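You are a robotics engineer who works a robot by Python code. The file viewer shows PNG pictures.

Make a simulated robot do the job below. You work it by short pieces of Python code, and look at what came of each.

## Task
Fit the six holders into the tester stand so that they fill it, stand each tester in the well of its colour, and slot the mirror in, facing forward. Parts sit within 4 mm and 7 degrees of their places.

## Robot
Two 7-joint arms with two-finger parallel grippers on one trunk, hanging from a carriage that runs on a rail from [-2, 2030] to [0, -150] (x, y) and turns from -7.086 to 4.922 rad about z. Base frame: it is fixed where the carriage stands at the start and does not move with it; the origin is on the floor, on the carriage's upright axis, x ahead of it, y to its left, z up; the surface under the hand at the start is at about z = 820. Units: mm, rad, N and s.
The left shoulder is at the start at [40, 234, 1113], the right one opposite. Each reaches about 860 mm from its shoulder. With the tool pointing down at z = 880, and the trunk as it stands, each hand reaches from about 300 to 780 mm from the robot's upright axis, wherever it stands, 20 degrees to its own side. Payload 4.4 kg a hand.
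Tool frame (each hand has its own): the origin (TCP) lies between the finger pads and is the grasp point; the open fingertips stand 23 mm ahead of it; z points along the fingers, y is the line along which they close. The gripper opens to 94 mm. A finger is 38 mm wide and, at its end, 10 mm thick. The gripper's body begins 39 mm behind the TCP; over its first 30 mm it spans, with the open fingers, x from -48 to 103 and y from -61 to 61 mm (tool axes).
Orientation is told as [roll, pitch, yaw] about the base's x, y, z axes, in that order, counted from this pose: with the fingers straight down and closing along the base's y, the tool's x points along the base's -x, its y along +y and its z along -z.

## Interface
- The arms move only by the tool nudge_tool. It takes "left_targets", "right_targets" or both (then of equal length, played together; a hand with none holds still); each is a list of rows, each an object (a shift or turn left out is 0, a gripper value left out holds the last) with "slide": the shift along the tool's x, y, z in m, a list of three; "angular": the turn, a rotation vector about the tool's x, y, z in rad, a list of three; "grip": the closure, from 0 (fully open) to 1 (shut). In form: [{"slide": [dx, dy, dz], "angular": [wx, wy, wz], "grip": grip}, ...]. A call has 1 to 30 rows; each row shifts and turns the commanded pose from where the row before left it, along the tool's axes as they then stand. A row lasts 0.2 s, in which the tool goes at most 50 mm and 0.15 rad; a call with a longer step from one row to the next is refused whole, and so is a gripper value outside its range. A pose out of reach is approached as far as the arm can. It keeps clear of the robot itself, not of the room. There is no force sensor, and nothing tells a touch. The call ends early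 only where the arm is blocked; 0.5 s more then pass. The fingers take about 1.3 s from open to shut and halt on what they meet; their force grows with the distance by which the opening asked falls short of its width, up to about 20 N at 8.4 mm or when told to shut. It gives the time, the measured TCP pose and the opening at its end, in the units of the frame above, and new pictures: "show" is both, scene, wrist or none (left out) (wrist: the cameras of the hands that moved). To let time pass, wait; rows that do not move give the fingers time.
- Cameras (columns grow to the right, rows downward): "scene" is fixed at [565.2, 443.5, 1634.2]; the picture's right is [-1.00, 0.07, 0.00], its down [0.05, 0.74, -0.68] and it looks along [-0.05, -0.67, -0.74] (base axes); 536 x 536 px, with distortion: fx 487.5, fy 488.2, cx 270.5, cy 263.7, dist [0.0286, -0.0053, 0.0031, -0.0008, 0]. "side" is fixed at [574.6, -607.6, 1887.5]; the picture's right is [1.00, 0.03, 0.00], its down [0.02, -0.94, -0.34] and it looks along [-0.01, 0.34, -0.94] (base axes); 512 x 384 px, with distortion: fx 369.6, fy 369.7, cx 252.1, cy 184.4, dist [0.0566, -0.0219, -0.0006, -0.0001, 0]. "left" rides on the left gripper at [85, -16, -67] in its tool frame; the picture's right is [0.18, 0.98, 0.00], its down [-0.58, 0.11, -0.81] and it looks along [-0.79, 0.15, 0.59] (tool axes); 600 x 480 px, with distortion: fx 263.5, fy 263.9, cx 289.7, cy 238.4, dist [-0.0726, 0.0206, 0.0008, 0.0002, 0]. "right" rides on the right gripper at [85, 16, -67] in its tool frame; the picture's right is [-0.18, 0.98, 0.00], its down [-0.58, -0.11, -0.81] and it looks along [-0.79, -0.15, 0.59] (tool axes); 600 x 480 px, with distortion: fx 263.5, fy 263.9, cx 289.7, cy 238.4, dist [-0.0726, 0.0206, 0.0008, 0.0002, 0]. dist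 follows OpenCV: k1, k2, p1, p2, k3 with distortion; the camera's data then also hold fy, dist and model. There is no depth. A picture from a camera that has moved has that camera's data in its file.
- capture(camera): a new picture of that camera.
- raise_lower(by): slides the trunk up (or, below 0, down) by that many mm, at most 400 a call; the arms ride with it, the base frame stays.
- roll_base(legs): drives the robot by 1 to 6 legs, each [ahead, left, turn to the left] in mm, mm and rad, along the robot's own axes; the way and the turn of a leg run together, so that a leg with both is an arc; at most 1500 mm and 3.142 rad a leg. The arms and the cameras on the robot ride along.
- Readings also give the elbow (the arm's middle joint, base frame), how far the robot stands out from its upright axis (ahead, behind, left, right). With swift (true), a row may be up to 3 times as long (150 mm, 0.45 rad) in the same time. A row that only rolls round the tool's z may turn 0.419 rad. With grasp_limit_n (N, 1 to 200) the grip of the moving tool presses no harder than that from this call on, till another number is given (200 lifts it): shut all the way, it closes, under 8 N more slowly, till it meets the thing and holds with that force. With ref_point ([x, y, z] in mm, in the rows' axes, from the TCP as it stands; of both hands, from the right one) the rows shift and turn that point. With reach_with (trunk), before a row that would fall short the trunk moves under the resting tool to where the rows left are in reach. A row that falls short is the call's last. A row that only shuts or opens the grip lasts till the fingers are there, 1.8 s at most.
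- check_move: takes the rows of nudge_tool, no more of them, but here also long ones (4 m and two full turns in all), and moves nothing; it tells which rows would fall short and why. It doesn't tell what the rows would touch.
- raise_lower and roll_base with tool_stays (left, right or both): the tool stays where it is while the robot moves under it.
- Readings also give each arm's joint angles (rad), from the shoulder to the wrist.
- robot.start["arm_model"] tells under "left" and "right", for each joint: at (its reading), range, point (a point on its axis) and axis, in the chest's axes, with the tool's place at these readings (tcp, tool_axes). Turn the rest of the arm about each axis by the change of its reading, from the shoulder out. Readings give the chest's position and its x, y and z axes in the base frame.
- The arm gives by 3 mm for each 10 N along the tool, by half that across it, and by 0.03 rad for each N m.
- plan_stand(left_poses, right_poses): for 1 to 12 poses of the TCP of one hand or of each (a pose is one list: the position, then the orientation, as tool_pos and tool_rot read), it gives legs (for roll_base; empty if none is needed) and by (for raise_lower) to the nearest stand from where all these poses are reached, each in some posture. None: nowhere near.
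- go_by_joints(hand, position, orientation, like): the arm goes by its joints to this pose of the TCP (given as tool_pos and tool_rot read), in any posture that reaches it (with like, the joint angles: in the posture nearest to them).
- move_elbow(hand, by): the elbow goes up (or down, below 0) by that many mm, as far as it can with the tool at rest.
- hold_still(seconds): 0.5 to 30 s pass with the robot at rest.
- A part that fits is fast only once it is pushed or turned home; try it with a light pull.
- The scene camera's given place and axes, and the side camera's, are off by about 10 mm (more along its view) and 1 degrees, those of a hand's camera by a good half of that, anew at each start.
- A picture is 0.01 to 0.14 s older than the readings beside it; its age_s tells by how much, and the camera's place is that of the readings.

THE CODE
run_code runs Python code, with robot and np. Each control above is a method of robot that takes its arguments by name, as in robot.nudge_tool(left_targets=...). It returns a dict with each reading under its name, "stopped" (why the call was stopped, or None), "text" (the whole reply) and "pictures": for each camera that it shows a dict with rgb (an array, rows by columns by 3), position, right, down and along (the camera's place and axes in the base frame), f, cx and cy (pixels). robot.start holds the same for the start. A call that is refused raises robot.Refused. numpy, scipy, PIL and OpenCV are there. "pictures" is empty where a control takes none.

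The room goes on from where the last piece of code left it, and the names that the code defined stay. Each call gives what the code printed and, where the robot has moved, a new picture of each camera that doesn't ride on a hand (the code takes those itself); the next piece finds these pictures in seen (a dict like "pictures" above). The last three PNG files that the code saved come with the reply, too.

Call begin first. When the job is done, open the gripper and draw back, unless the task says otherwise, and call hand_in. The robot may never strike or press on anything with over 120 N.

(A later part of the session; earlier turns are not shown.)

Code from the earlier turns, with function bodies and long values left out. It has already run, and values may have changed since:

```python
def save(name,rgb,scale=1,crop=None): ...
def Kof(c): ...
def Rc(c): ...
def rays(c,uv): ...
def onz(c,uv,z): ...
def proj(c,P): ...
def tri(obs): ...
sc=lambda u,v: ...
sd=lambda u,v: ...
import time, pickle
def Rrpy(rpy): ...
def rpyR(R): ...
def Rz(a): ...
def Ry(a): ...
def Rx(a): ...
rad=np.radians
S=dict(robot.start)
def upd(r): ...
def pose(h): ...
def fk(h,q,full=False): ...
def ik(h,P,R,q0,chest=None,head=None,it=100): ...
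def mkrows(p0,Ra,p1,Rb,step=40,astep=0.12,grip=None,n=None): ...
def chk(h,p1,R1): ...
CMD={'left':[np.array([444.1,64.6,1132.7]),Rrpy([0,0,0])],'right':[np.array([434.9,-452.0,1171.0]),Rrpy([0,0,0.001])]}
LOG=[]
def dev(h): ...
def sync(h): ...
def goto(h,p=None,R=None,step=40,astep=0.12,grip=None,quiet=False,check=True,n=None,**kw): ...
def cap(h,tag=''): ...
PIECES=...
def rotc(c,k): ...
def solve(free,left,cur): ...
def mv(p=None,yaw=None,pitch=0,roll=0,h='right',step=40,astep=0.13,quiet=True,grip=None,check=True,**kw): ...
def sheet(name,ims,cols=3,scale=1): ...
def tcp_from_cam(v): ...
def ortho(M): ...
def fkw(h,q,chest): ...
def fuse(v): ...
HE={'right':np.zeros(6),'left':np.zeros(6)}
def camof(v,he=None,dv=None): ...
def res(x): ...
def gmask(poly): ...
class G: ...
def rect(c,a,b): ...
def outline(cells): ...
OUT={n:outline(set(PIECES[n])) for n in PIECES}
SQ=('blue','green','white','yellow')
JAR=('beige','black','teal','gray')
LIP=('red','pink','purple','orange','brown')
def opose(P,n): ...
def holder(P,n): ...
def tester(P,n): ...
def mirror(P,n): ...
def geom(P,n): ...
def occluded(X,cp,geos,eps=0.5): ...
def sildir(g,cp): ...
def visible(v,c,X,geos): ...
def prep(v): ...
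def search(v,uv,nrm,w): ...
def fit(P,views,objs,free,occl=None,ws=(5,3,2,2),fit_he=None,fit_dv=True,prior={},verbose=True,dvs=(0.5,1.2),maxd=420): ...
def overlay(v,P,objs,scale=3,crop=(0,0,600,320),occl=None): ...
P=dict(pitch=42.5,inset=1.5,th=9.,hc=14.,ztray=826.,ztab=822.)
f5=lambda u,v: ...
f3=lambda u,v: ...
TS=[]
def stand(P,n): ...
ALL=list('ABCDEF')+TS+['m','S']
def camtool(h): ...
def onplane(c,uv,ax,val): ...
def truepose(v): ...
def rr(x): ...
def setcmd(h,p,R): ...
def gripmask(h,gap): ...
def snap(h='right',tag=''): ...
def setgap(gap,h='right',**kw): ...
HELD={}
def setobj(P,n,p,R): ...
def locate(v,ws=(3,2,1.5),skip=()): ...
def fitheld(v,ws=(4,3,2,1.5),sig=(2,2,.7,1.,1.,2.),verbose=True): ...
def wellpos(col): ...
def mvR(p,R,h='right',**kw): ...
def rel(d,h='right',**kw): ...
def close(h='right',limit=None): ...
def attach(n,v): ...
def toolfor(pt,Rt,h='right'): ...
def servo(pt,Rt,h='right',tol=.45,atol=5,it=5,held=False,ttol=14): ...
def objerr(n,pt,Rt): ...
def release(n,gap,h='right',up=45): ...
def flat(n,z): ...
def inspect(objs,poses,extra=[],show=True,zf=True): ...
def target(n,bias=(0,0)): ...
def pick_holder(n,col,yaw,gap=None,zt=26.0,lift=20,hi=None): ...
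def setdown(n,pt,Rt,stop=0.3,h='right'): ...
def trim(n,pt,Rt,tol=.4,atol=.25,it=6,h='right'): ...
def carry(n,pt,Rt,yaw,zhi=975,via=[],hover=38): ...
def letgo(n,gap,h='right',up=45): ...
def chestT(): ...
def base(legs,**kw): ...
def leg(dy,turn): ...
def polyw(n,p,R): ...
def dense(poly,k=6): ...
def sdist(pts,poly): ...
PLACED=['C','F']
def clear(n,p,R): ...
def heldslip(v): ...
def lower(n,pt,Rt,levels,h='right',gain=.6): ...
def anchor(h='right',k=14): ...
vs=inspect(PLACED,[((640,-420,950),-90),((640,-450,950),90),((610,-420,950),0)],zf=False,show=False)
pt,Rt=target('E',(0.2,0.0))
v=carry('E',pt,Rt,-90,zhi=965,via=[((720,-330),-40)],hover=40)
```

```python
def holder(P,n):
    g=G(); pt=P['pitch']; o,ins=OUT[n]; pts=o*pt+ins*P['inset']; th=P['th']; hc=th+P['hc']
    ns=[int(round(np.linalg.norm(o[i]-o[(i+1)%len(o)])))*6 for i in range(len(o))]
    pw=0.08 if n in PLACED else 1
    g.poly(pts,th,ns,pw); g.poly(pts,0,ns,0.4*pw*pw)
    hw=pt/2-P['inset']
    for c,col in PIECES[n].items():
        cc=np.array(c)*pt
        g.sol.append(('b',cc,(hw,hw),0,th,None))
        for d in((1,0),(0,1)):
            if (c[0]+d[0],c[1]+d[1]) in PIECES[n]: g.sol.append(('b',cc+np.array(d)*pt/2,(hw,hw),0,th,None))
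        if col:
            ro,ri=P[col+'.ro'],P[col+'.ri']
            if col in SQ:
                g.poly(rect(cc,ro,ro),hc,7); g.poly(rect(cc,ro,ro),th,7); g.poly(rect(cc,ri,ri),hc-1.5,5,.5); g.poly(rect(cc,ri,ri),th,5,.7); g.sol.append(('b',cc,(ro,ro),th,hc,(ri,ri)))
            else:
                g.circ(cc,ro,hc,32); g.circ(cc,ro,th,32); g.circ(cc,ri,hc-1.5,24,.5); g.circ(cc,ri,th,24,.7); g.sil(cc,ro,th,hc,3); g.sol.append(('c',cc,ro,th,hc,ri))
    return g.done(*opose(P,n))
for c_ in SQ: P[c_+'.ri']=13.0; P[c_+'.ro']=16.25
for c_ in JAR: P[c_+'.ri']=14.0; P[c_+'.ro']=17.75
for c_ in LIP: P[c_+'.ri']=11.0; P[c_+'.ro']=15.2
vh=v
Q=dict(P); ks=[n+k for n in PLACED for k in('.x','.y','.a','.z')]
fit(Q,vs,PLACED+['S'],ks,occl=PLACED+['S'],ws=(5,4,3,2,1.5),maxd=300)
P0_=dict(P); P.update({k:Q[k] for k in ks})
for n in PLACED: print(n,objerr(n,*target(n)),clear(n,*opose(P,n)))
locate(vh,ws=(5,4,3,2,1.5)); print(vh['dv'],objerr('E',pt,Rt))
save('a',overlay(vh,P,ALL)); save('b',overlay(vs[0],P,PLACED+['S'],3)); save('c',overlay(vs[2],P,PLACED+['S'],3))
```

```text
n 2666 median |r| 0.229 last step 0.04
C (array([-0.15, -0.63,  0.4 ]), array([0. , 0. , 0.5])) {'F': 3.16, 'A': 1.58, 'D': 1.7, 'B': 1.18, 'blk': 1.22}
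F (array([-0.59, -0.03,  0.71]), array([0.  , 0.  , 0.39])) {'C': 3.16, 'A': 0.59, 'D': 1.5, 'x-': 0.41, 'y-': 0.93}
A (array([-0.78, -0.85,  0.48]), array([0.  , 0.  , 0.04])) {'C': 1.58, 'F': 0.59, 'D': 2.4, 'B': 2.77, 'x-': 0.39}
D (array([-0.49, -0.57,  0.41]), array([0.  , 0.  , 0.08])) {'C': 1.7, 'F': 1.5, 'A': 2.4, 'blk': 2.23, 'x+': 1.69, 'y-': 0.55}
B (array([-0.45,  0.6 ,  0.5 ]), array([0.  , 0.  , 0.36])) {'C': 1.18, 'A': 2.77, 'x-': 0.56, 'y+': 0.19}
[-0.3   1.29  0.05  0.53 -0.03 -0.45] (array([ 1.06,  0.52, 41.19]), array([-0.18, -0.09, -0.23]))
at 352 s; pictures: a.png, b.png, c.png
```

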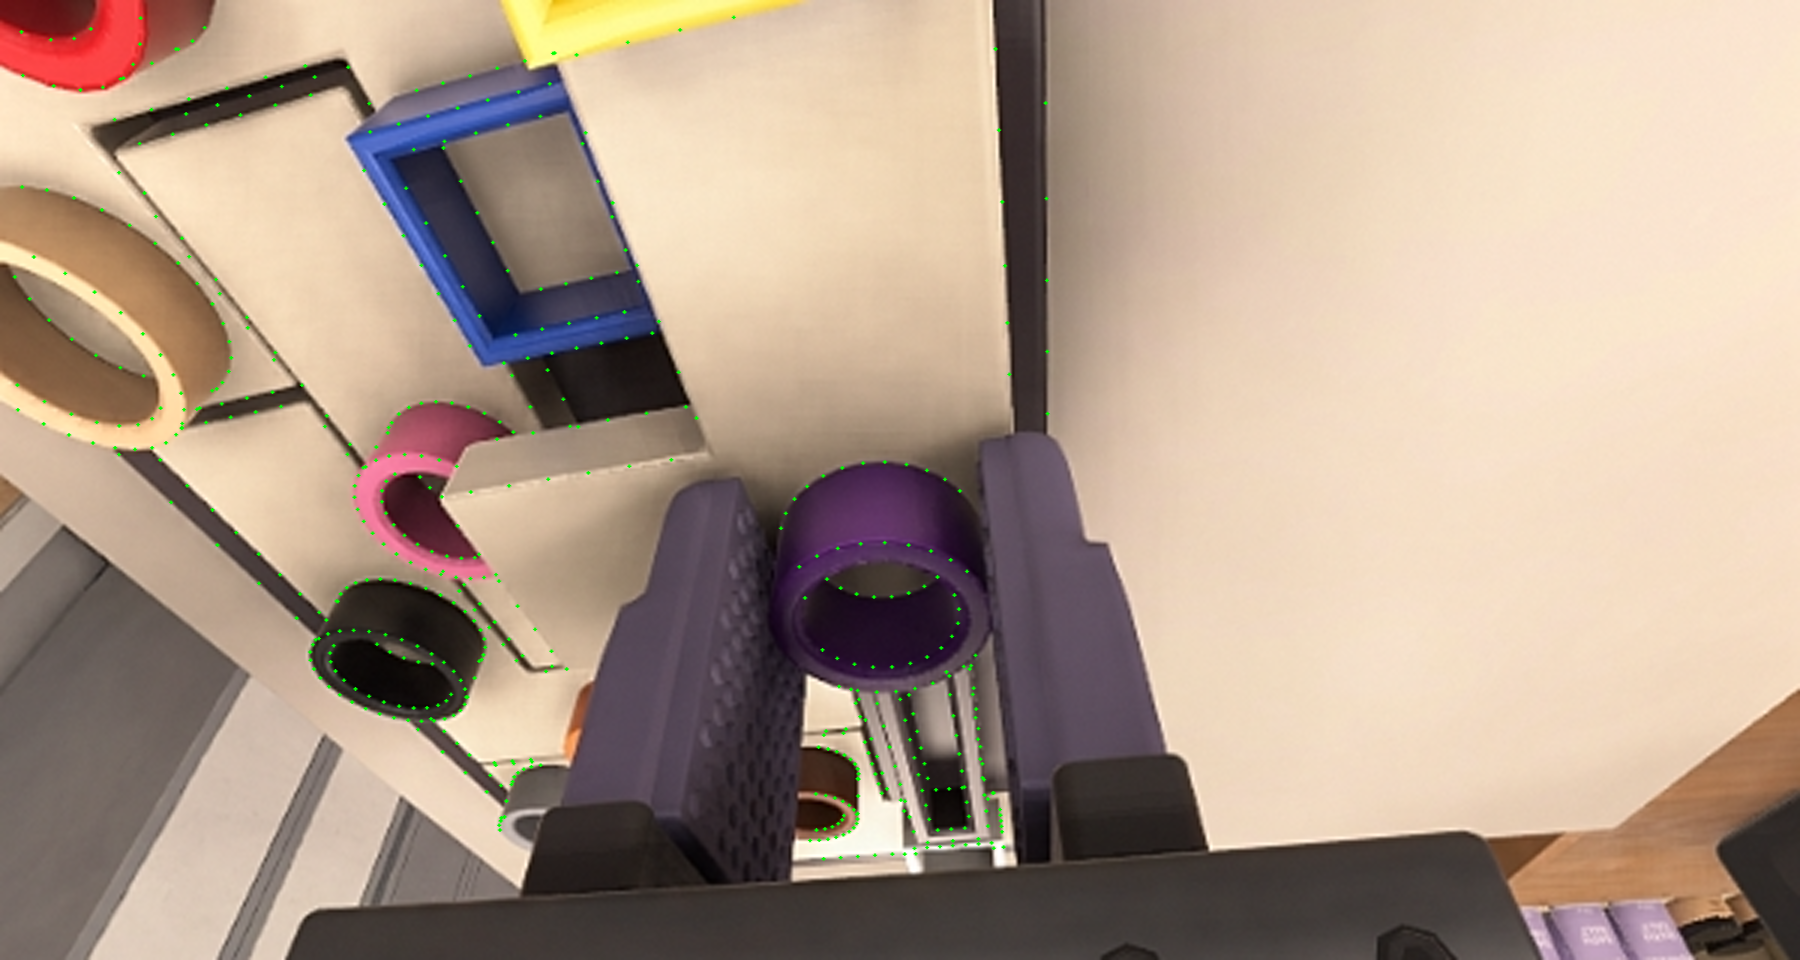

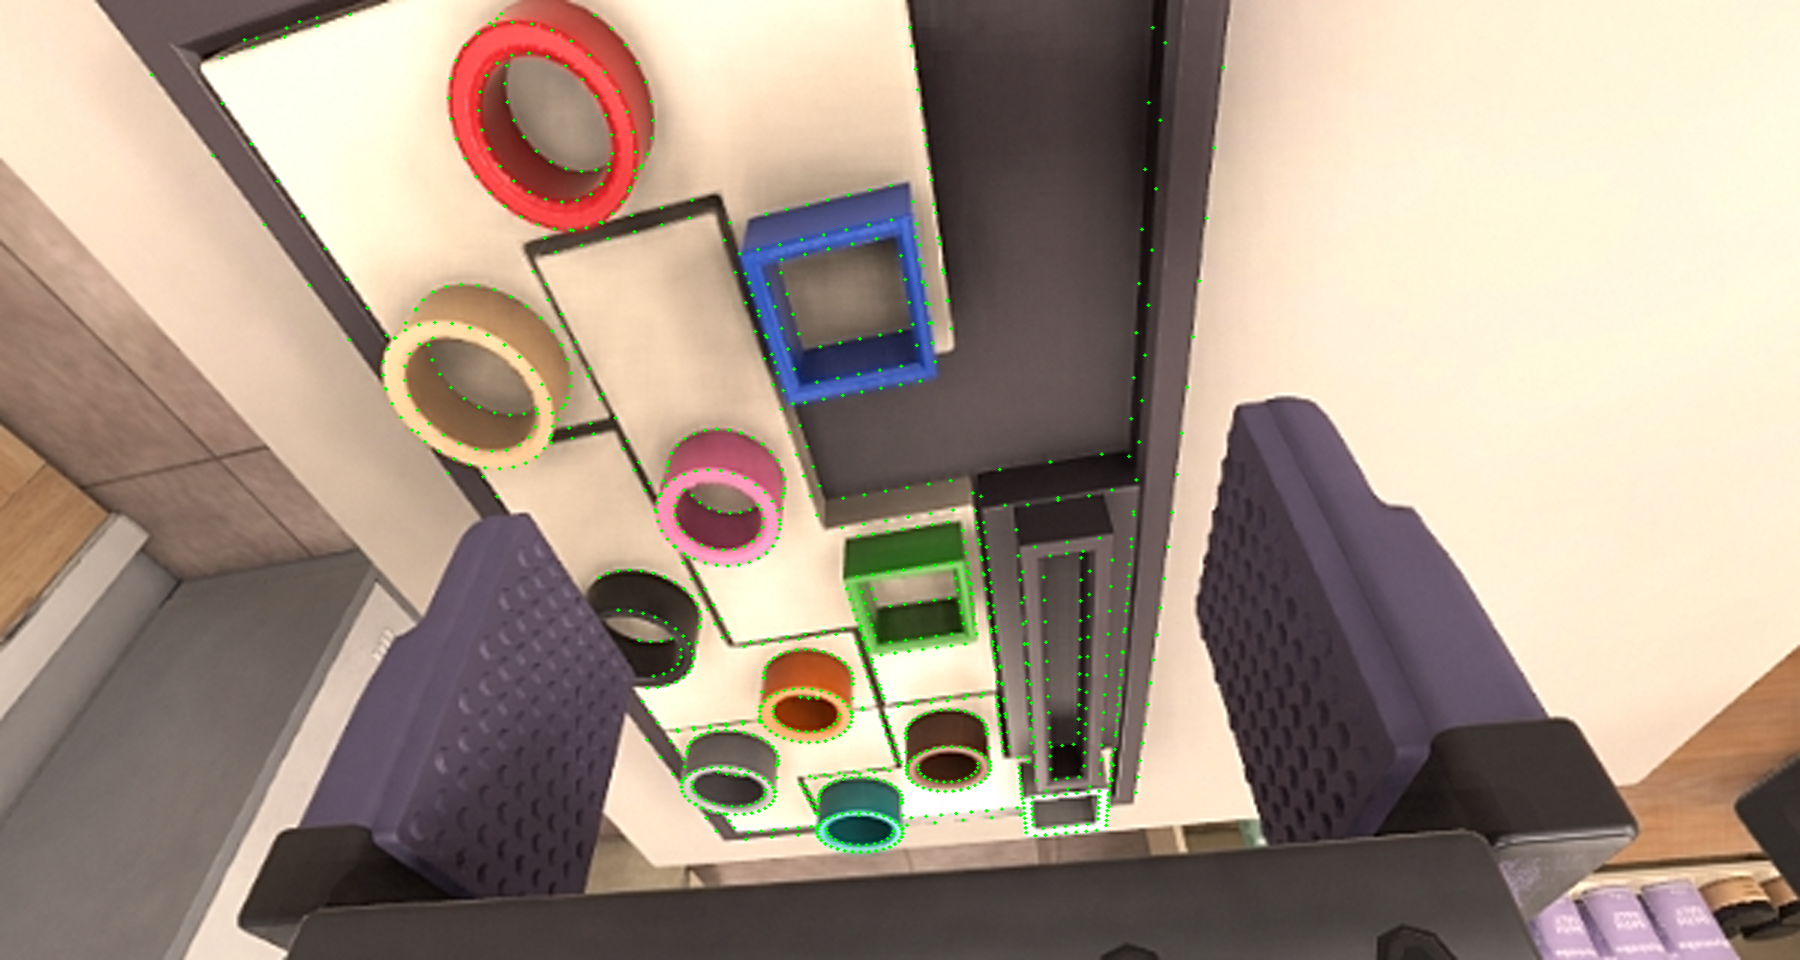

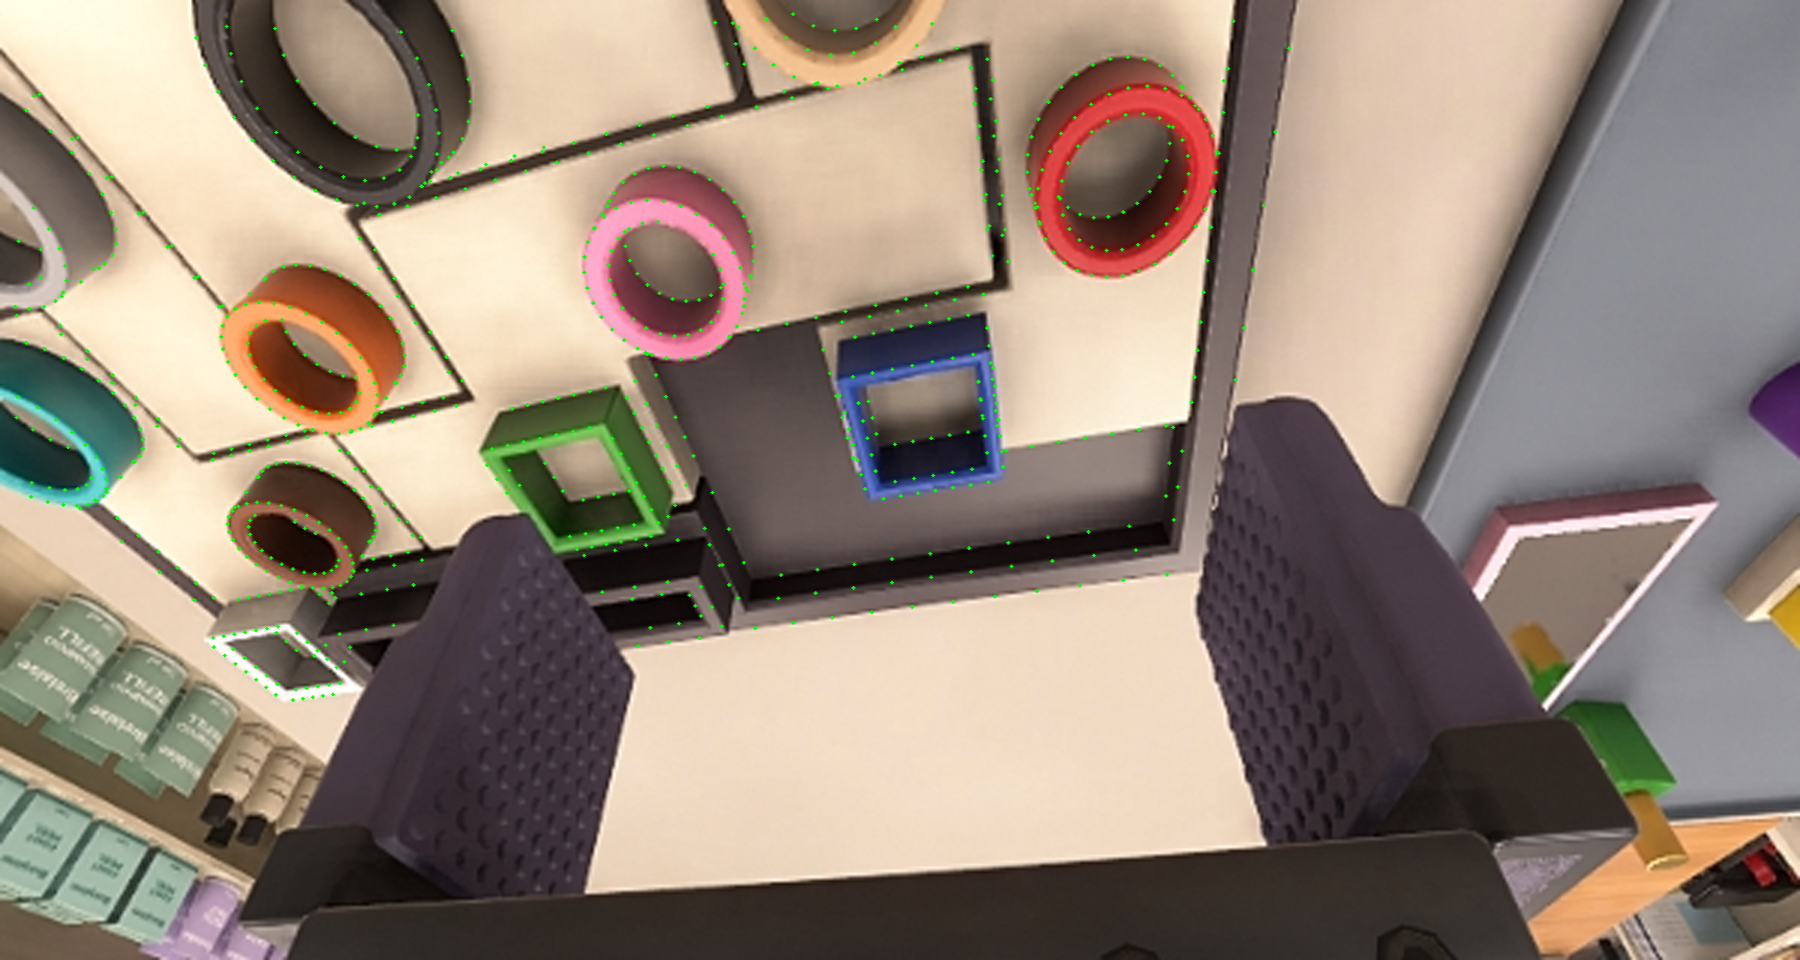

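```python
def locate(v,ws=(6,4,3,2,1.5),skip=()):
    h=v['h']; hn=[HELD[k][0] for k in HELD]
    def put():
        if h in HELD:
            n,pi,Ri=HELD[h]; p,R=truepose(v); setobj(P,n,p+R@pi,R@Ri)
    put(); objs=[o for o in ALL if o not in hn and o not in skip]
    try: fit(P,[v],objs,[],occl=ALL,ws=ws,verbose=False,maxd=300,dvs=(.6,1.2))
    except ValueError: v['n']=0
    put(); return truepose(v)
pt,Rt=target('E',(0.3,0.2))
v,ok=lower('E',pt,Rt,[34,27,20])
if ok:
    v=servo(pt+[0,0,17],Rt,held=True,tol=.6,it=3,atol=4,ttol=10); print(clear('E',*opose(P,'E')))
    v,ok=lower('E',pt,Rt,[13,9.5,6,3,0.7])
save('a',overlay(v,P,ALL))
```

```text
z 34 err [ 0.48  0.43 33.66] [-0.22 -0.08 -0.2 ] dev [1.35 1.27 1.26] {'C': 2.52, 'B': 1.64, 'blk': 2.27, 'x+': 0.19, 'y+': 0.53}
  z 27 err [-0.52  0.03 26.47] [-0.19 -0.12 -0.24] dev [0.04 0.53 0.13] {'C': 1.47, 'B': 1.6, 'blk': 1.86, 'x+': 1.15, 'y+': 0.91}
  z 20 err [ 0.46  0.52 20.67] [-0.21 -0.07 -0.23] dev [ 1.13  0.73 -0.01] {'C': 2.47, 'B': 1.52, 'blk': 2.35, 'x+': 0.17, 'y+': 0.43}
  err [-0.48 -0.48 -3.69] mrad [4. 2. 4.] dv [-0.38  0.36  0.77] n 443
  err [-0.24  0.54 -0.27] mrad [4. 3. 3.] dv [-0.43  0.5   0.4 ] n 425
{'C': 1.62, 'B': 2.36, 'blk': 1.32, 'x+': 0.5, 'y+': 1.5}
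  z 13 err [-0.92 -0.52 12.44] [-0.24 -0.11 -0.2 ] dev [-0.27  0.15  0.53] {'C': 1.1, 'B': 1.2, 'blk': 1.34, 'x+': 1.61, 'y+': 1.46}
  z 9.5 err [-0.07  0.32  9.28] [-0.25 -0.15 -0.24] dev [-0.62  1.04  0.07] {'C': 1.93, 'B': 1.71, 'blk': 2.14, 'x+': 0.7, 'y+': 0.63}
  z 6 err [-0.24  0.24  6.75] [-0.23 -0.17 -0.24] dev [-0.92  1.02  1.16] {'C': 1.76, 'B': 1.78, 'blk': 2.07, 'x+': 0.87, 'y+': 0.7}
  z 3 err [-0.11  0.49  2.52] [-0.22 -0.18 -0.21] dev [0.18 2.92 0.91] {'C': 1.92, 'B': 1.57, 'blk': 2.33, 'x+': 0.77, 'y+': 0.46}
  z 0.7 err [-0.31 -0.67  1.16] [-0.22 -0.13 -0.24] dev [-0.82  1.32  1.33] {'C': 1.52, 'B': 1.8, 'blk': 1.16, 'x+': 0.95, 'y+': 1.61}
at 359 s; pictures: scene, side, a.png
```

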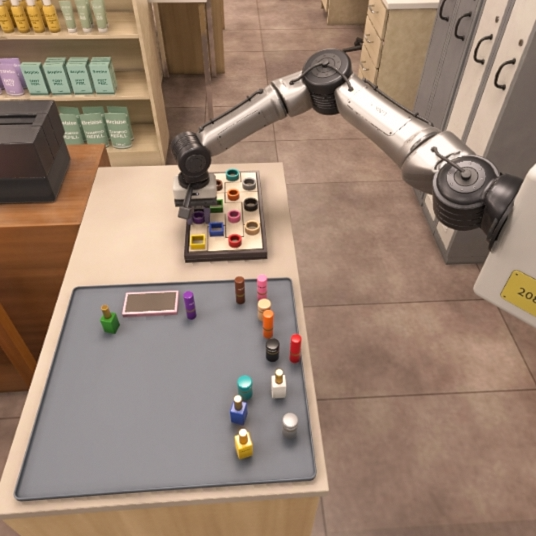

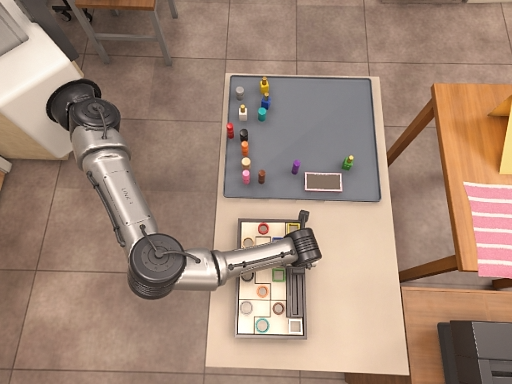

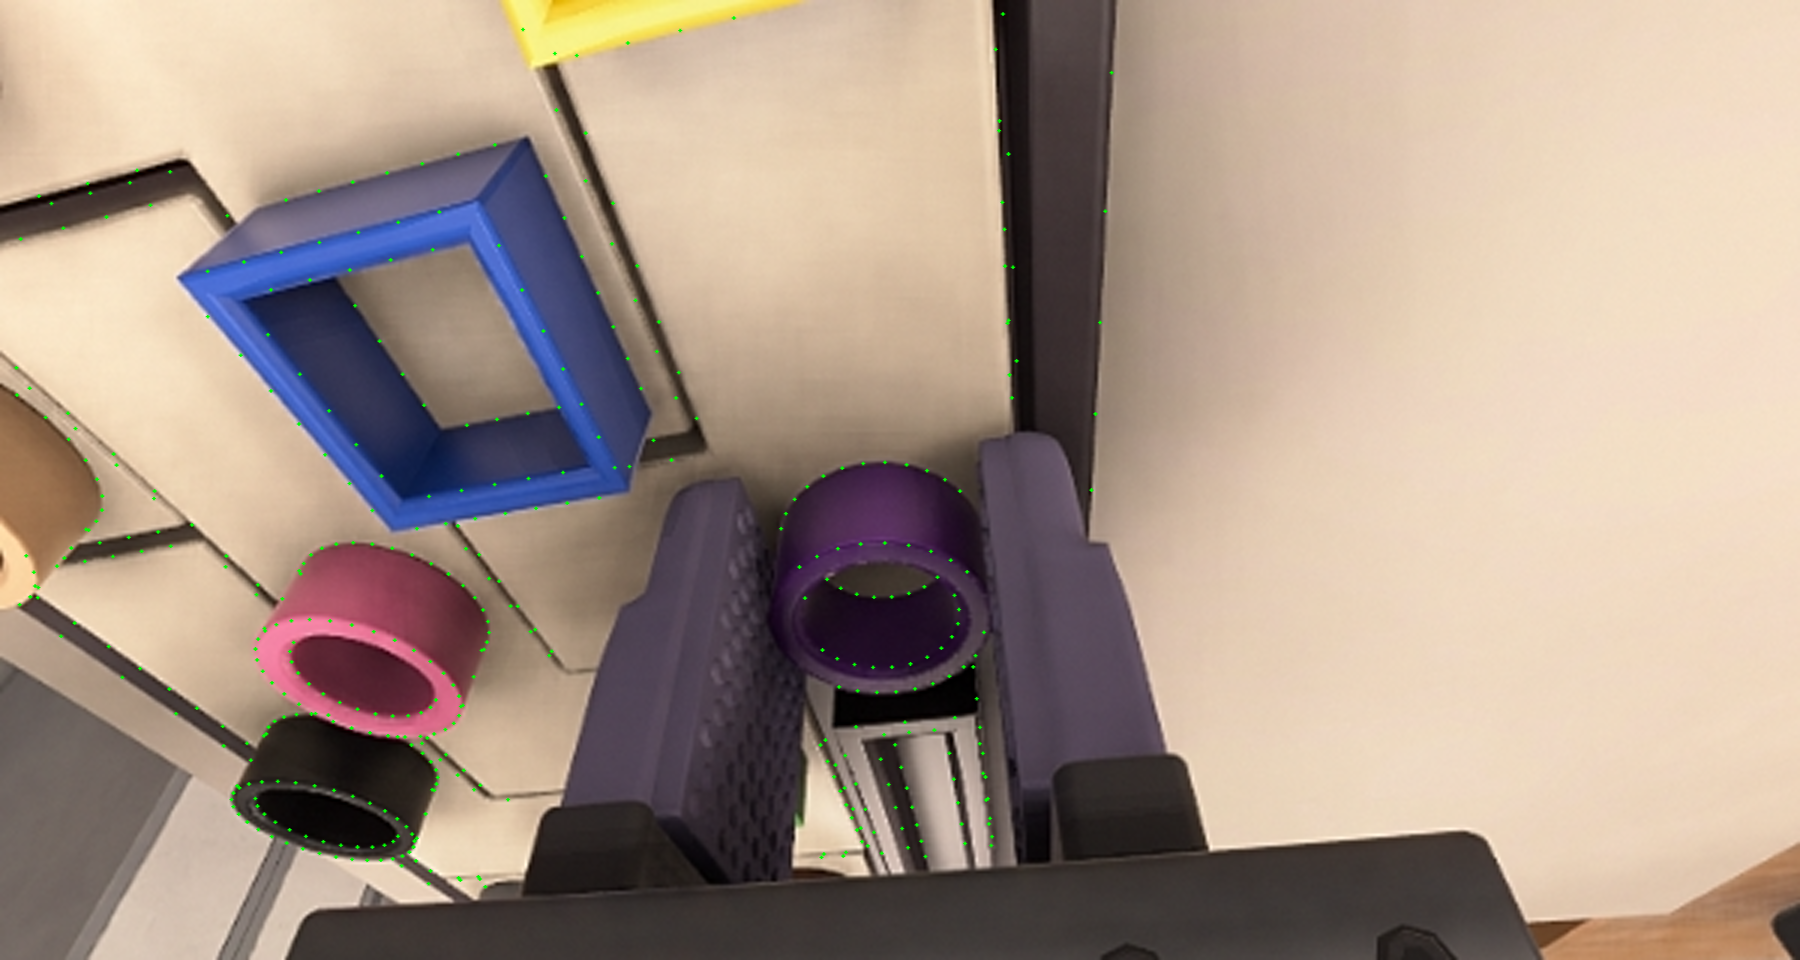

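```python
ZF=833.7
letgo('E',40); setgap(94); PLACED.append('E')
vs=[]
for p,y in [((640,-420,950),-90),((610,-530,950),-90),((620,-580,950),-175),((620,-430,950),-175),((590,-420,950),0),((590,-570,950),0),((620,-570,950),90),((620,-440,950),90)]:
    try: mv(p,y); vs.append(snap(tag='full'))
    except RuntimeError as e: print(e)
ks=[n+k for n in PLACED for k in('.x','.y','.a','.z')]
fit(P,vs,PLACED+['S'],ks,occl=ALL,ws=(5,4,3,2,1.5,1.5),maxd=300)
for n in PLACED: print(n,objerr(n,*target(n)))
for c_ in SQ+JAR+LIP: print(c_,wellpos(c_)[0])
sheet('a',[overlay(v,P,PLACED+['S'],1.5) for v in vs],2)
pickle.dump((P,HE),open('state.pkl','wb'))
```

```text
n 8176 median |r| 0.211 last step 0.01
C (array([-0.28, -0.9 ,  0.07]), array([0.  , 0.  , 0.44]))
F (array([-0.8 , -0.8 ,  0.02]), array([ 0.  ,  0.  , -0.06]))
A (array([-0.83, -1.2 ,  0.05]), array([0.  , 0.  , 0.03]))
D (array([-0.59, -0.72,  0.09]), array([0.  , 0.  , 0.03]))
B (array([-0.46,  0.46,  0.09]), array([0.  , 0.  , 0.32]))
E (array([-0.62, -0.65,  0.03]), array([0.  , 0.  , 0.05]))
blue [ 634.2  -414.35  846.43]
green [ 635.37 -499.74  846.4 ]
white [ 678.45 -625.22  846.43]
yellow [ 675.34 -373.19  846.36]
beige [ 550.21 -415.83  846.43]
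black [ 550.7  -501.25  846.38]
teal [ 594.46 -626.28  846.43]
gray [ 551.75 -584.83  846.35]
red [ 591.46 -373.09  846.43]
pink [ 592.55 -458.58  846.4 ]
purple [ 676.42 -457.18  846.36]
orange [ 593.22 -542.72  846.38]
brown [ 635.93 -583.75  846.43]
at 380 s; pictures: scene, side, a.png
```

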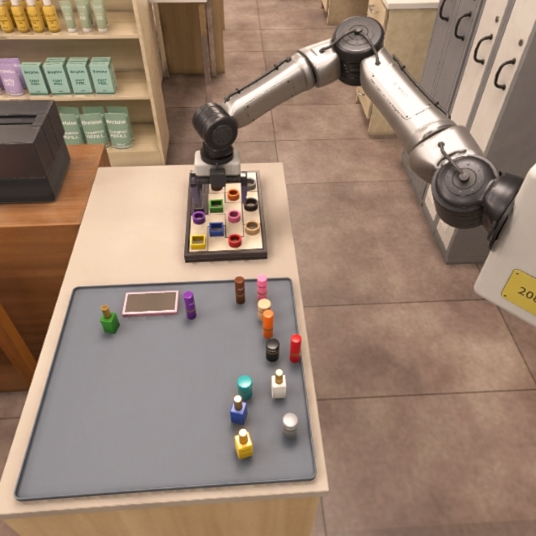

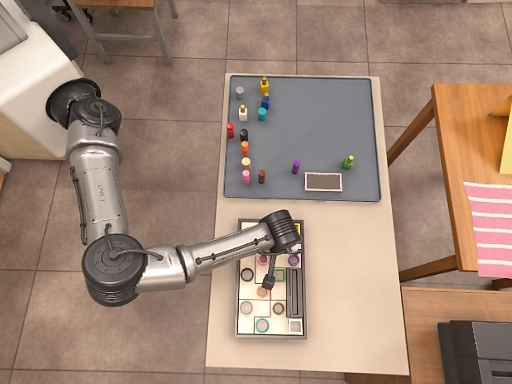

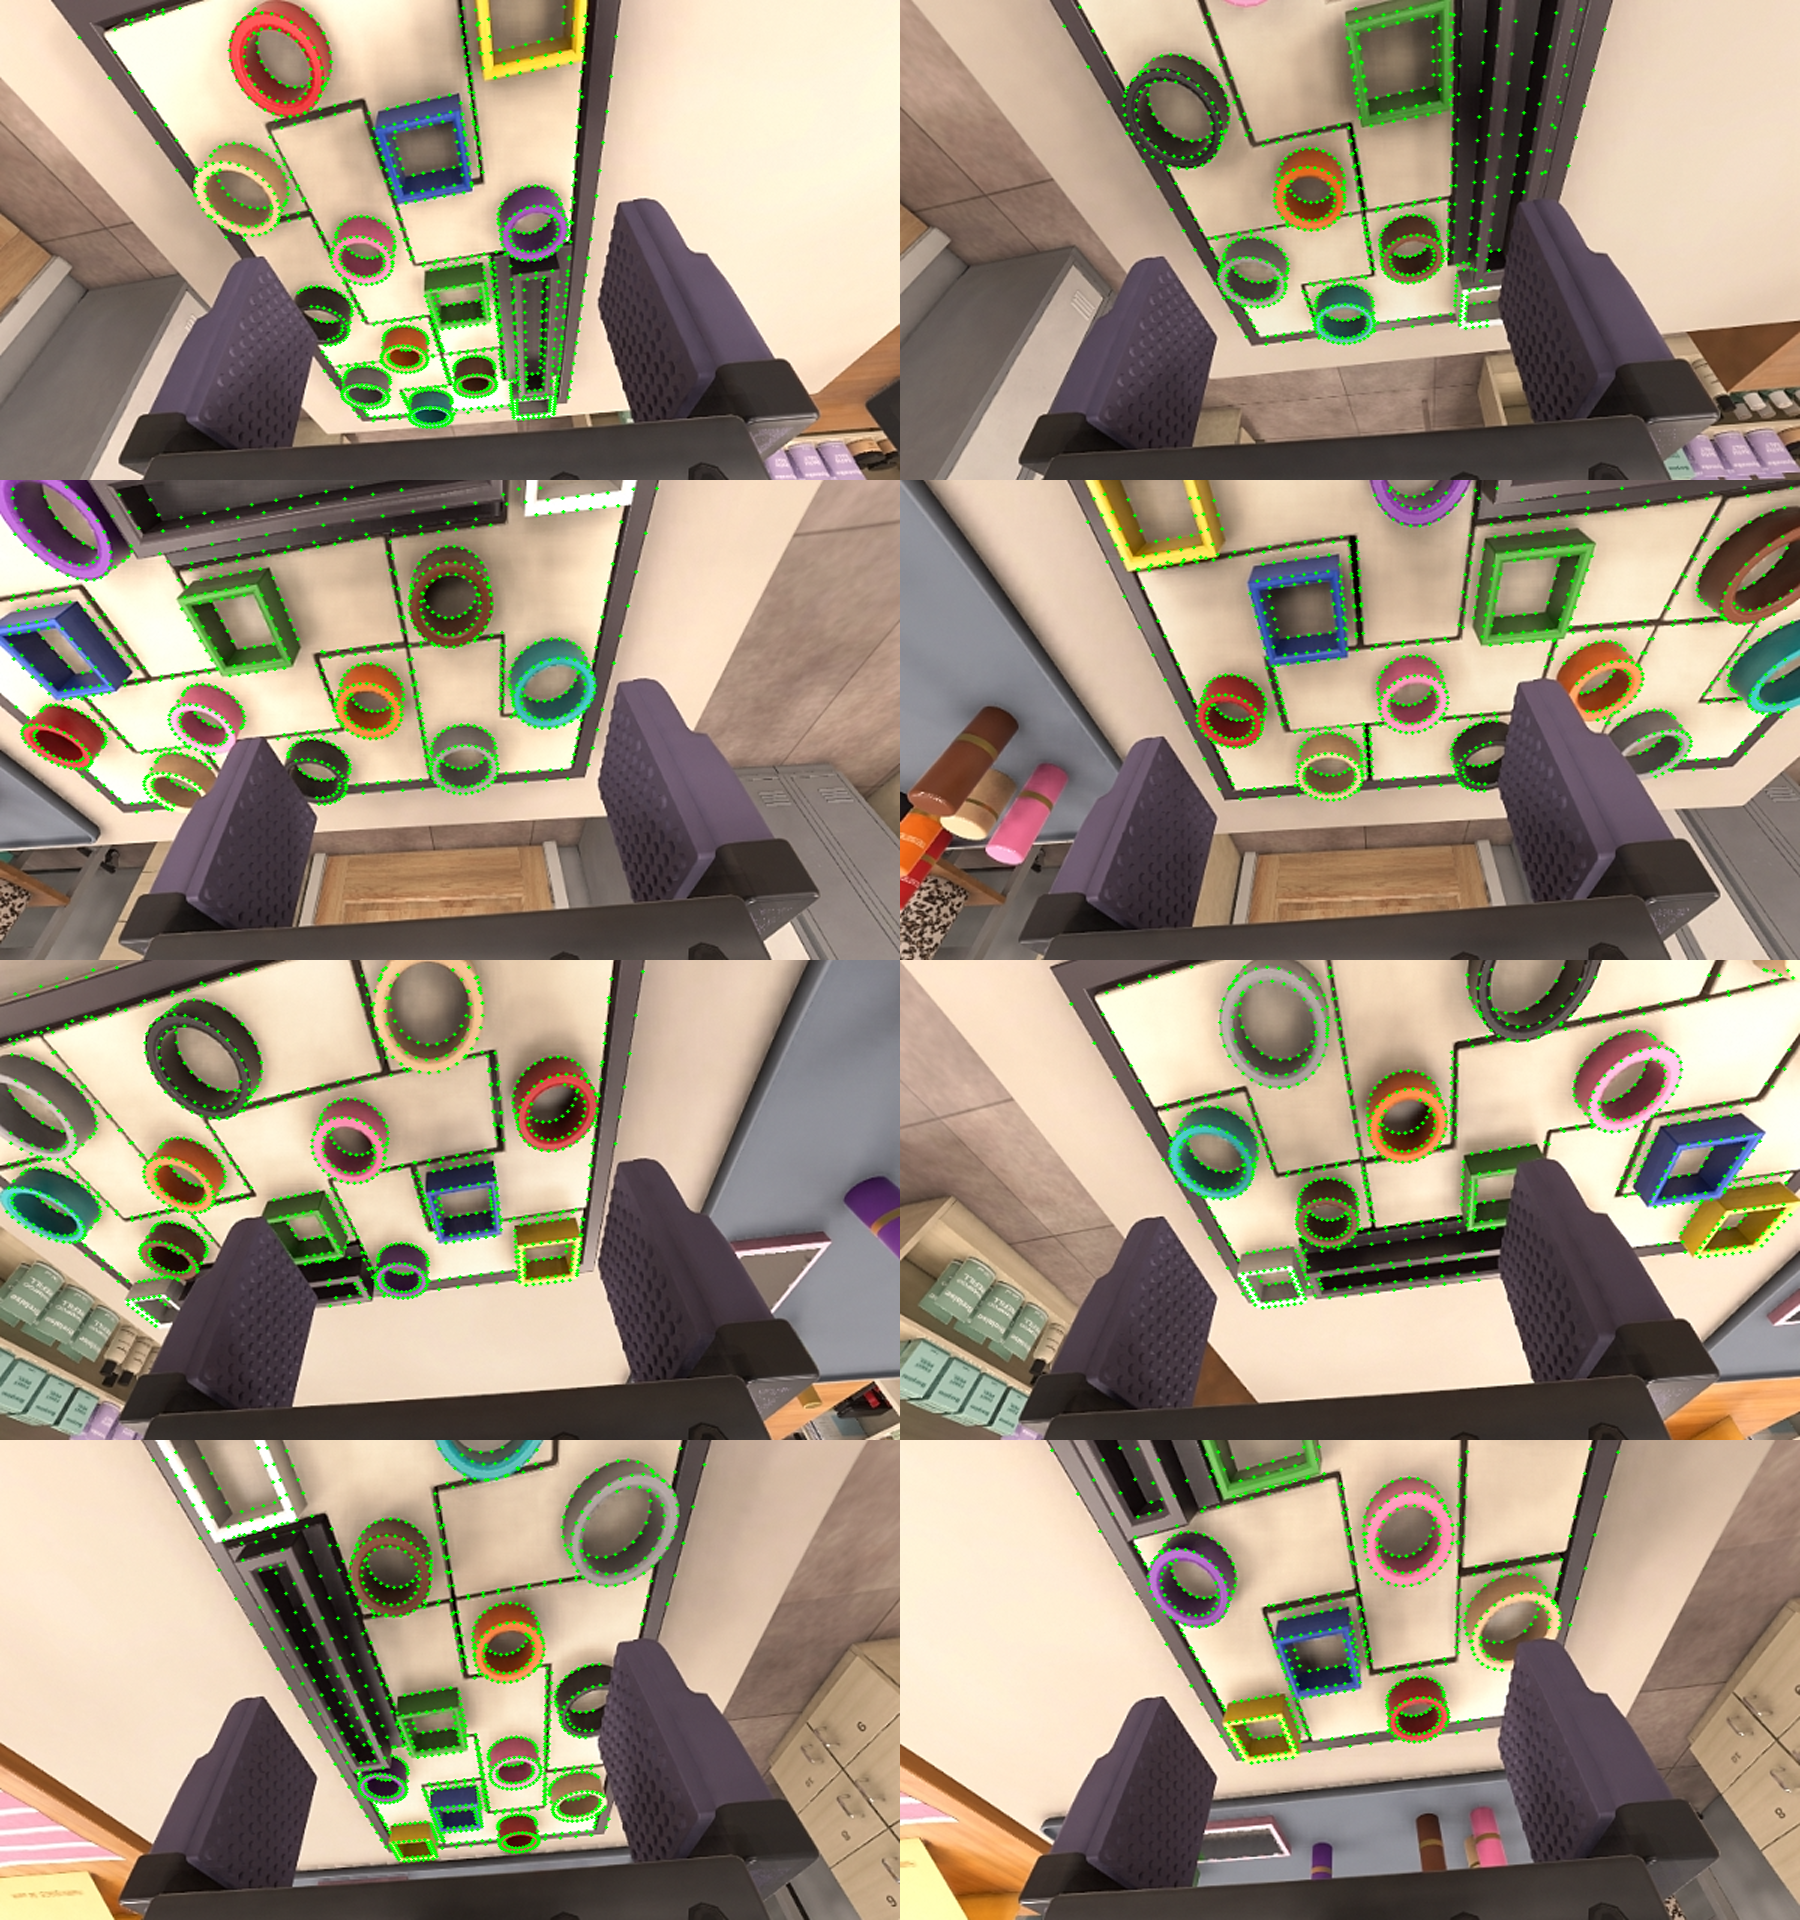

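```python
def fclear(n,yaw,others,gap=None):
    r=P[n+'.r']; gap=gap or 2*r+12; c=np.array([P[n+'.x'],P[n+'.y']]); R=Rz(rad(yaw))[:2,:2]; best=99
    for o in others:
        if o==n: continue
        q=np.abs(R.T@(np.array([P[o+'.x'],P[o+'.y']])-c)); ro=P[o+'.r']*(1.35 if o[1:] in SQ else 1)
        d=np.hypot(max(0,q[0]-19.5),max(0,q[1]-(gap/2+16)))-ro; best=min(best,d)
    return best
order=['green','purple','brown','pink','beige','orange','red','black','white','yellow','blue','teal','gray']
left=list(TS)
for col in order:
    n='t'+col; ys=[P[n+'.a']+k*90 for k in(0,1)] if col in SQ else range(0,180,15)
    print(col,np.array([P[n+'.x'],P[n+'.y']]),[(int(round(y)),int(fclear(n,y,left))) for y in ys]); left.remove(n)
```

```text
green [ 840.71 -162.54] [(-16, 99), (74, 99)]
purple [ 683.76 -184.88] [(0, 71), (15, 77), (30, 75), (45, 67), (60, 62), (75, 59), (90, 60), (105, 64), (120, 62), (135, 59), (150, 60), (165, 64)]
brown [ 582.91 -219.06] [(0, 16), (15, 15), (30, 11), (45, 4), (60, -1), (75, 2), (90, 4), (105, 3), (120, 0), (135, 1), (150, 9), (165, 14)]
pink [ 536.91 -221.19] [(0, 2), (15, 1), (30, -2), (45, 0), (60, 7), (75, 12), (90, 14), (105, 13), (120, 9), (135, 2), (150, -3), (165, 0)]
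beige [ 534.88 -174.04] [(0, 0), (15, 0), (30, -3), (45, -1), (60, 6), (75, 12), (90, 15), (105, 15), (120, 12), (135, 6), (150, -2), (165, -2)]
orange [ 529.67 -129.12] [(0, 6), (15, 6), (30, 2), (45, 2), (60, 9), (75, 15), (90, 18), (105, 18), (120, 14), (135, 7), (150, 1), (165, 3)]
red [482.18 -70.18] [(0, 10), (15, 6), (30, 0), (45, -6), (60, -3), (75, -1), (90, -1), (105, -5), (120, -4), (135, 3), (150, 8), (165, 10)]
black [524.57 -78.  ] [(0, 25), (15, 24), (30, 20), (45, 22), (60, 28), (75, 36), (90, 40), (105, 39), (120, 33), (135, 25), (150, 21), (165, 21)]
white [518.43  -1.93] [(0, 28), (90, 13)]
yellow [583.34 101.17] [(15, 8), (105, 22)]
blue [590.34  43.11] [(-19, 0), (71, 14)]
teal [578.59  -1.94] [(0, 54), (15, 52), (30, 54), (45, 57), (60, 54), (75, 52), (90, 54), (105, 60), (120, 69), (135, 72), (150, 68), (165, 60)]
gray [505.42  72.96] [(0, 99), (15, 99), (30, 99), (45, 99), (60, 99), (75, 99), (90, 99), (105, 99), (120, 99), (135, 99), (150, 99), (165, 99)]
at 380 s; pictures: none, as the robot has not moved
```

```python
ZHI=985
def pick_tester(col,yaw,zt=None):
    n='t'+col; p,_=opose(P,n); zt=zt or(53 if col in LIP else 45); Rt=Rrpy([0,0,rad(yaw)])
    p0=CMD['right'][0]
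    if p0[2]<ZHI-12: mvR([p0[0],p0[1],ZHI-10],CMD['right'][1],step=25)
    mv([p[0],p[1],ZHI-10],yaw); setgap(2*P[n+'.r']+14)
    zp=P[n+'.h']+30; mv(p+[0,0,zp],yaw,step=25); servo(p+[0,0,zp],Rt,tol=1.5,it=2,atol=12)
    rel([0,0,zt+1-zp],step=10); v=servo(p+[0,0,zt],Rt,tol=.8,it=3,atol=10)
    # place of the tester from this close view
    Q=dict(P); ks=[n+'.x',n+'.y']; fit(Q,[v],[n],ks,occl=ALL,ws=(5,3,2),fit_dv=False,verbose=False); d=np.array([Q[k]-P[k] for k in ks]); print('  tester offset',d)
    if np.linalg.norm(d)>2: raise RuntimeError('tester is not where expected')
    print('gap',close()); v=snap(); locate(v,skip=[n]); attach(n,v); fitheld(v,ws=(6,4,3,2),sig=(1.5,1.5,.3,.7,.7,2))
    rel([0,0,15],step=6); v=snap(); fitheld(v,sig=(1,1,.3,1,1,1)); locate(v); print('tilt',round(P[n+'.rx'],2),round(P[n+'.ry'],2),'gap',S['right_finger_gap'],'z',round(P[n+'.z'],1))
    return v
def well_target(col,yaw):
    n,pi,Ri=HELD['right']; w,Rw=wellpos(col); Ro=Rrpy([0,0,rad(yaw)])@Ri; a=np.arctan2(Ro[1,0],Ro[0,0])
    if col in SQ:
        aw=np.arctan2(Rw[1,0],Rw[0,0]); a=aw+np.pi/2*round((a-aw)/(np.pi/2))
    return w,Rz(a)
v=pick_tester('green',90+P['tgreen.a'])
save('b',overlay(v,P,ALL,3,(150,60,450,320)))
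pt,Rt=well_target('green',0)
v=carry('tgreen',pt,Rt,0,zhi=ZHI,hover=22)
save('a',overlay(v,P,ALL))
```

```text
err [ 0.43 -0.8   1.09] mrad [-2.  1. -0.] dv [ 0.1  -0.12 -0.02] n 67
  err [-1.02  0.56  0.55] mrad [-2.  1.  0.] dv [-0.04 -0.26 -0.66] n 72
  err [-0.13  0.39 -0.34] mrad [-2.  2.  0.] dv [ 0.73 -0.7  -0.5 ] n 72
  tester offset [-0.02  0.17]
gap 23.0
 held tgreen shift [-0.34  0.32  0.03] rot [-0.22  0.15 -0.34] sig [0.43 0.53 0.26 0.52 0.43 1.62] n 28
 held tgreen shift [ 0.    0.03 -0.01] rot [-0.06 -0.02  0.02] sig [0.38 0.46 0.27 0.57 0.41 0.93] n 28
tilt -0.31 0.12 gap 23.0 z 841.0
  err [-0.71 -1.21 -0.3 ] mrad [-3. -1.  3.] dv [-0.02  0.1   0.05] n 775
  err [ 0.18 -0.    0.56] mrad [-2. -1.  3.] dv [-0.51 -0.74  0.94] n 767
at 396 s; pictures: scene, side, b.png, a.png
```

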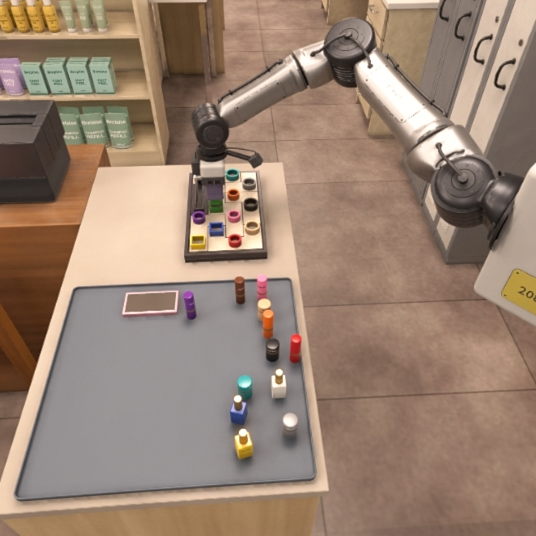

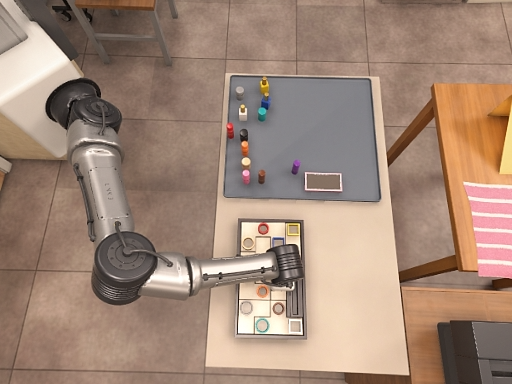

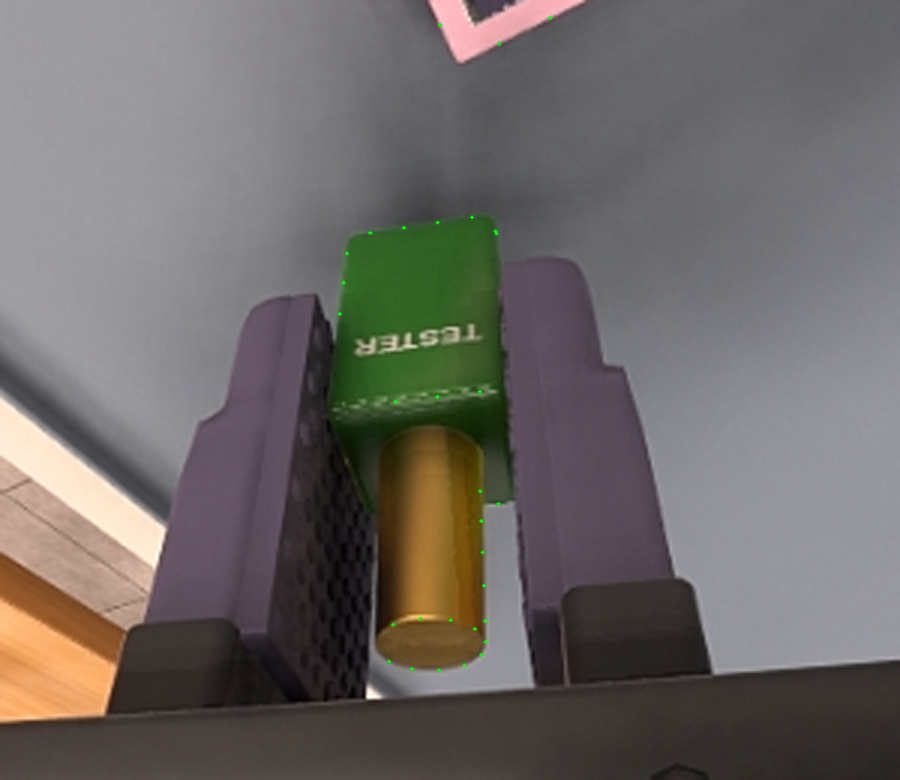

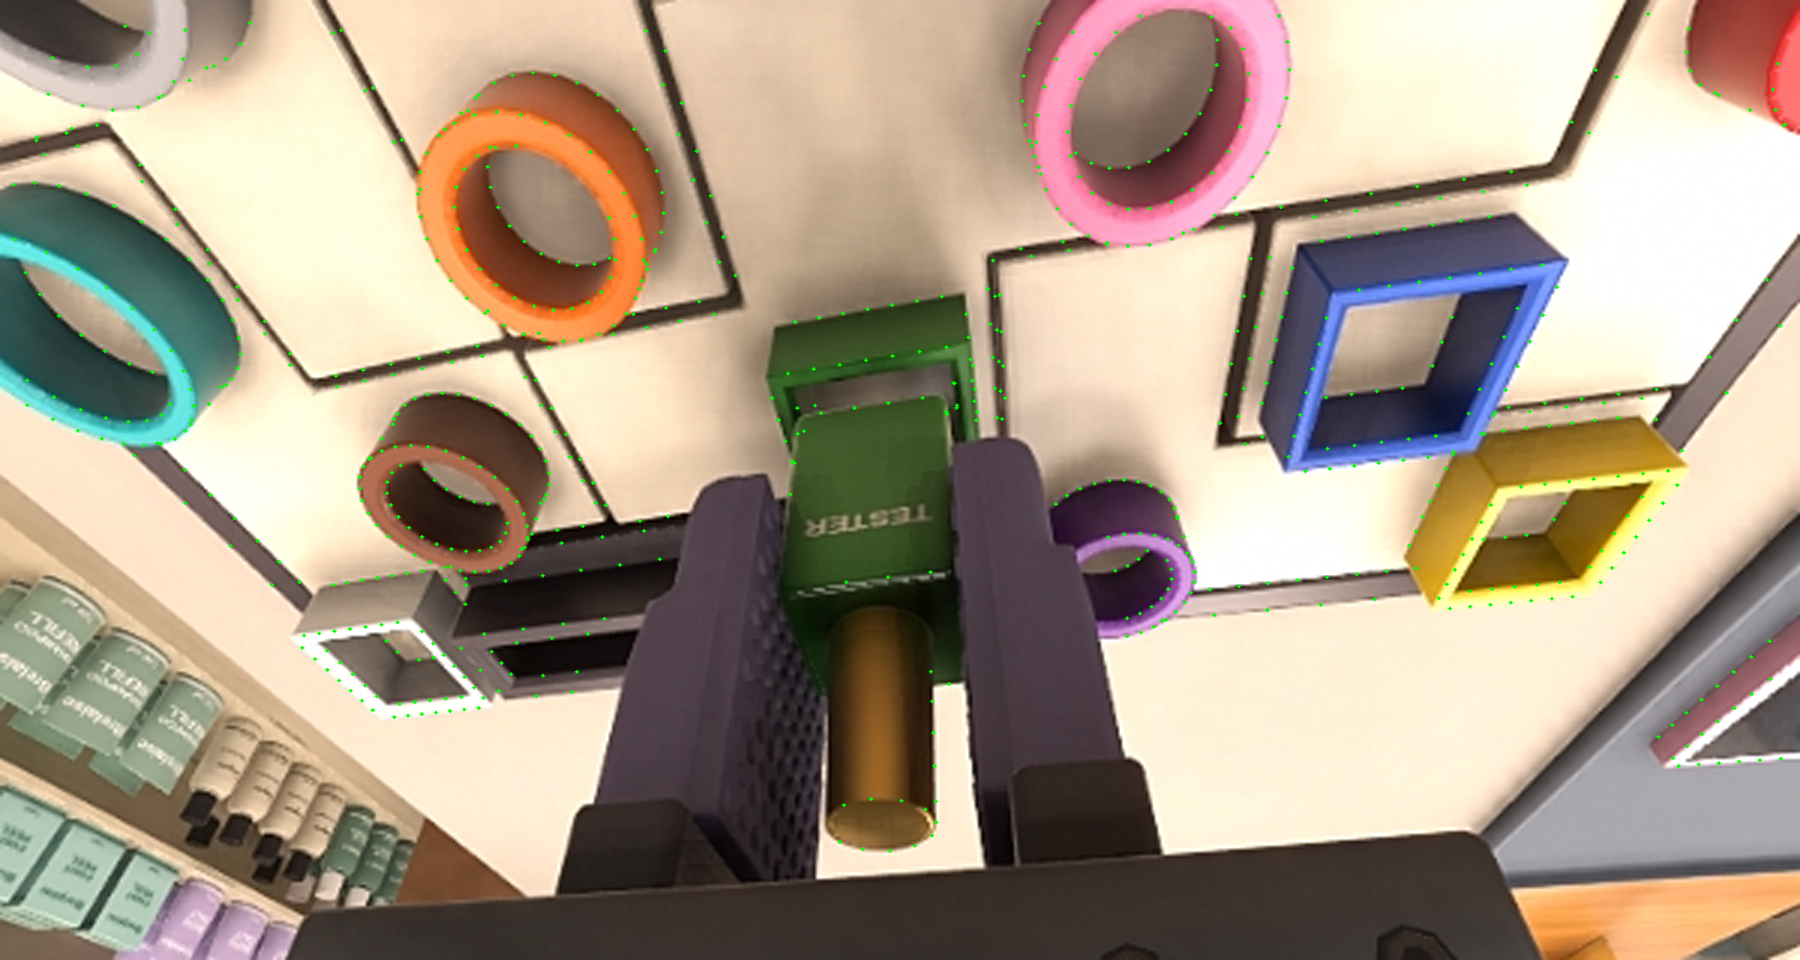

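```python
def insert(col,pt,Rt):
    n='t'+col
    v=servo(pt+[0,0,19],Rt,held=True,tol=.65,it=3,atol=15,ttol=14)
    v,ok=lower(n,pt,Rt,[14.5,10,4,0.6])
    if not ok: return v,False
    e,_=objerr(n,pt,Rt)
    if e[2]>1.2: v,ok=lower(n,pt,Rt,[0.3])
    setgap(2*P[n+'.r']+11); HELD.pop('right'); flat(n,pt[2])
    rel([0,0,48],step=12); v=snap(); locate(v,skip=[n])
    ks=[n+k for k in('.x','.y','.z')]; fit(P,[v],[n],ks,occl=ALL,ws=(4,3,2),fit_dv=False,verbose=False,prior={k:(P[k],1.5) for k in ks})
    print(col,'placed',objerr(n,pt,Rt)); return v,True
v,ok=insert('green',pt,Rt)
save('a',overlay(v,P,ALL))
```

```text
err [ 0.17 -0.04 -2.43] mrad [-3. -2.  4.] dv [-0.52 -0.73  0.94] n 767
  err [ 0.29  0.06 -1.36] mrad [-4. -1.  3.] dv [-0.38  0.17 -0.73] n 759
  z 14.5 err [-0.36 -0.03 13.99] [ 0.19  0.08 -0.18] dev [ 0.26  0.71 -0.77] 
  z 10 err [-0.34 -0.   10.63] [ 0.21  0.06 -0.18] dev [-0.16  0.21  0.32] 
  z 4 err [-0.38  0.16  3.98] [ 0.19  0.1  -0.22] dev [-1.56  1.91  0.55] 
  z 0.6 err [-0.35 -0.51  0.84] [ 0.22  0.09 -0.22] dev [-0.39 -0.09  0.13] 
green placed (array([-0.3 , -0.65,  0.65]), array([ 0.  ,  0.  , -0.22]))
at 402 s; pictures: scene, side, a.png
```

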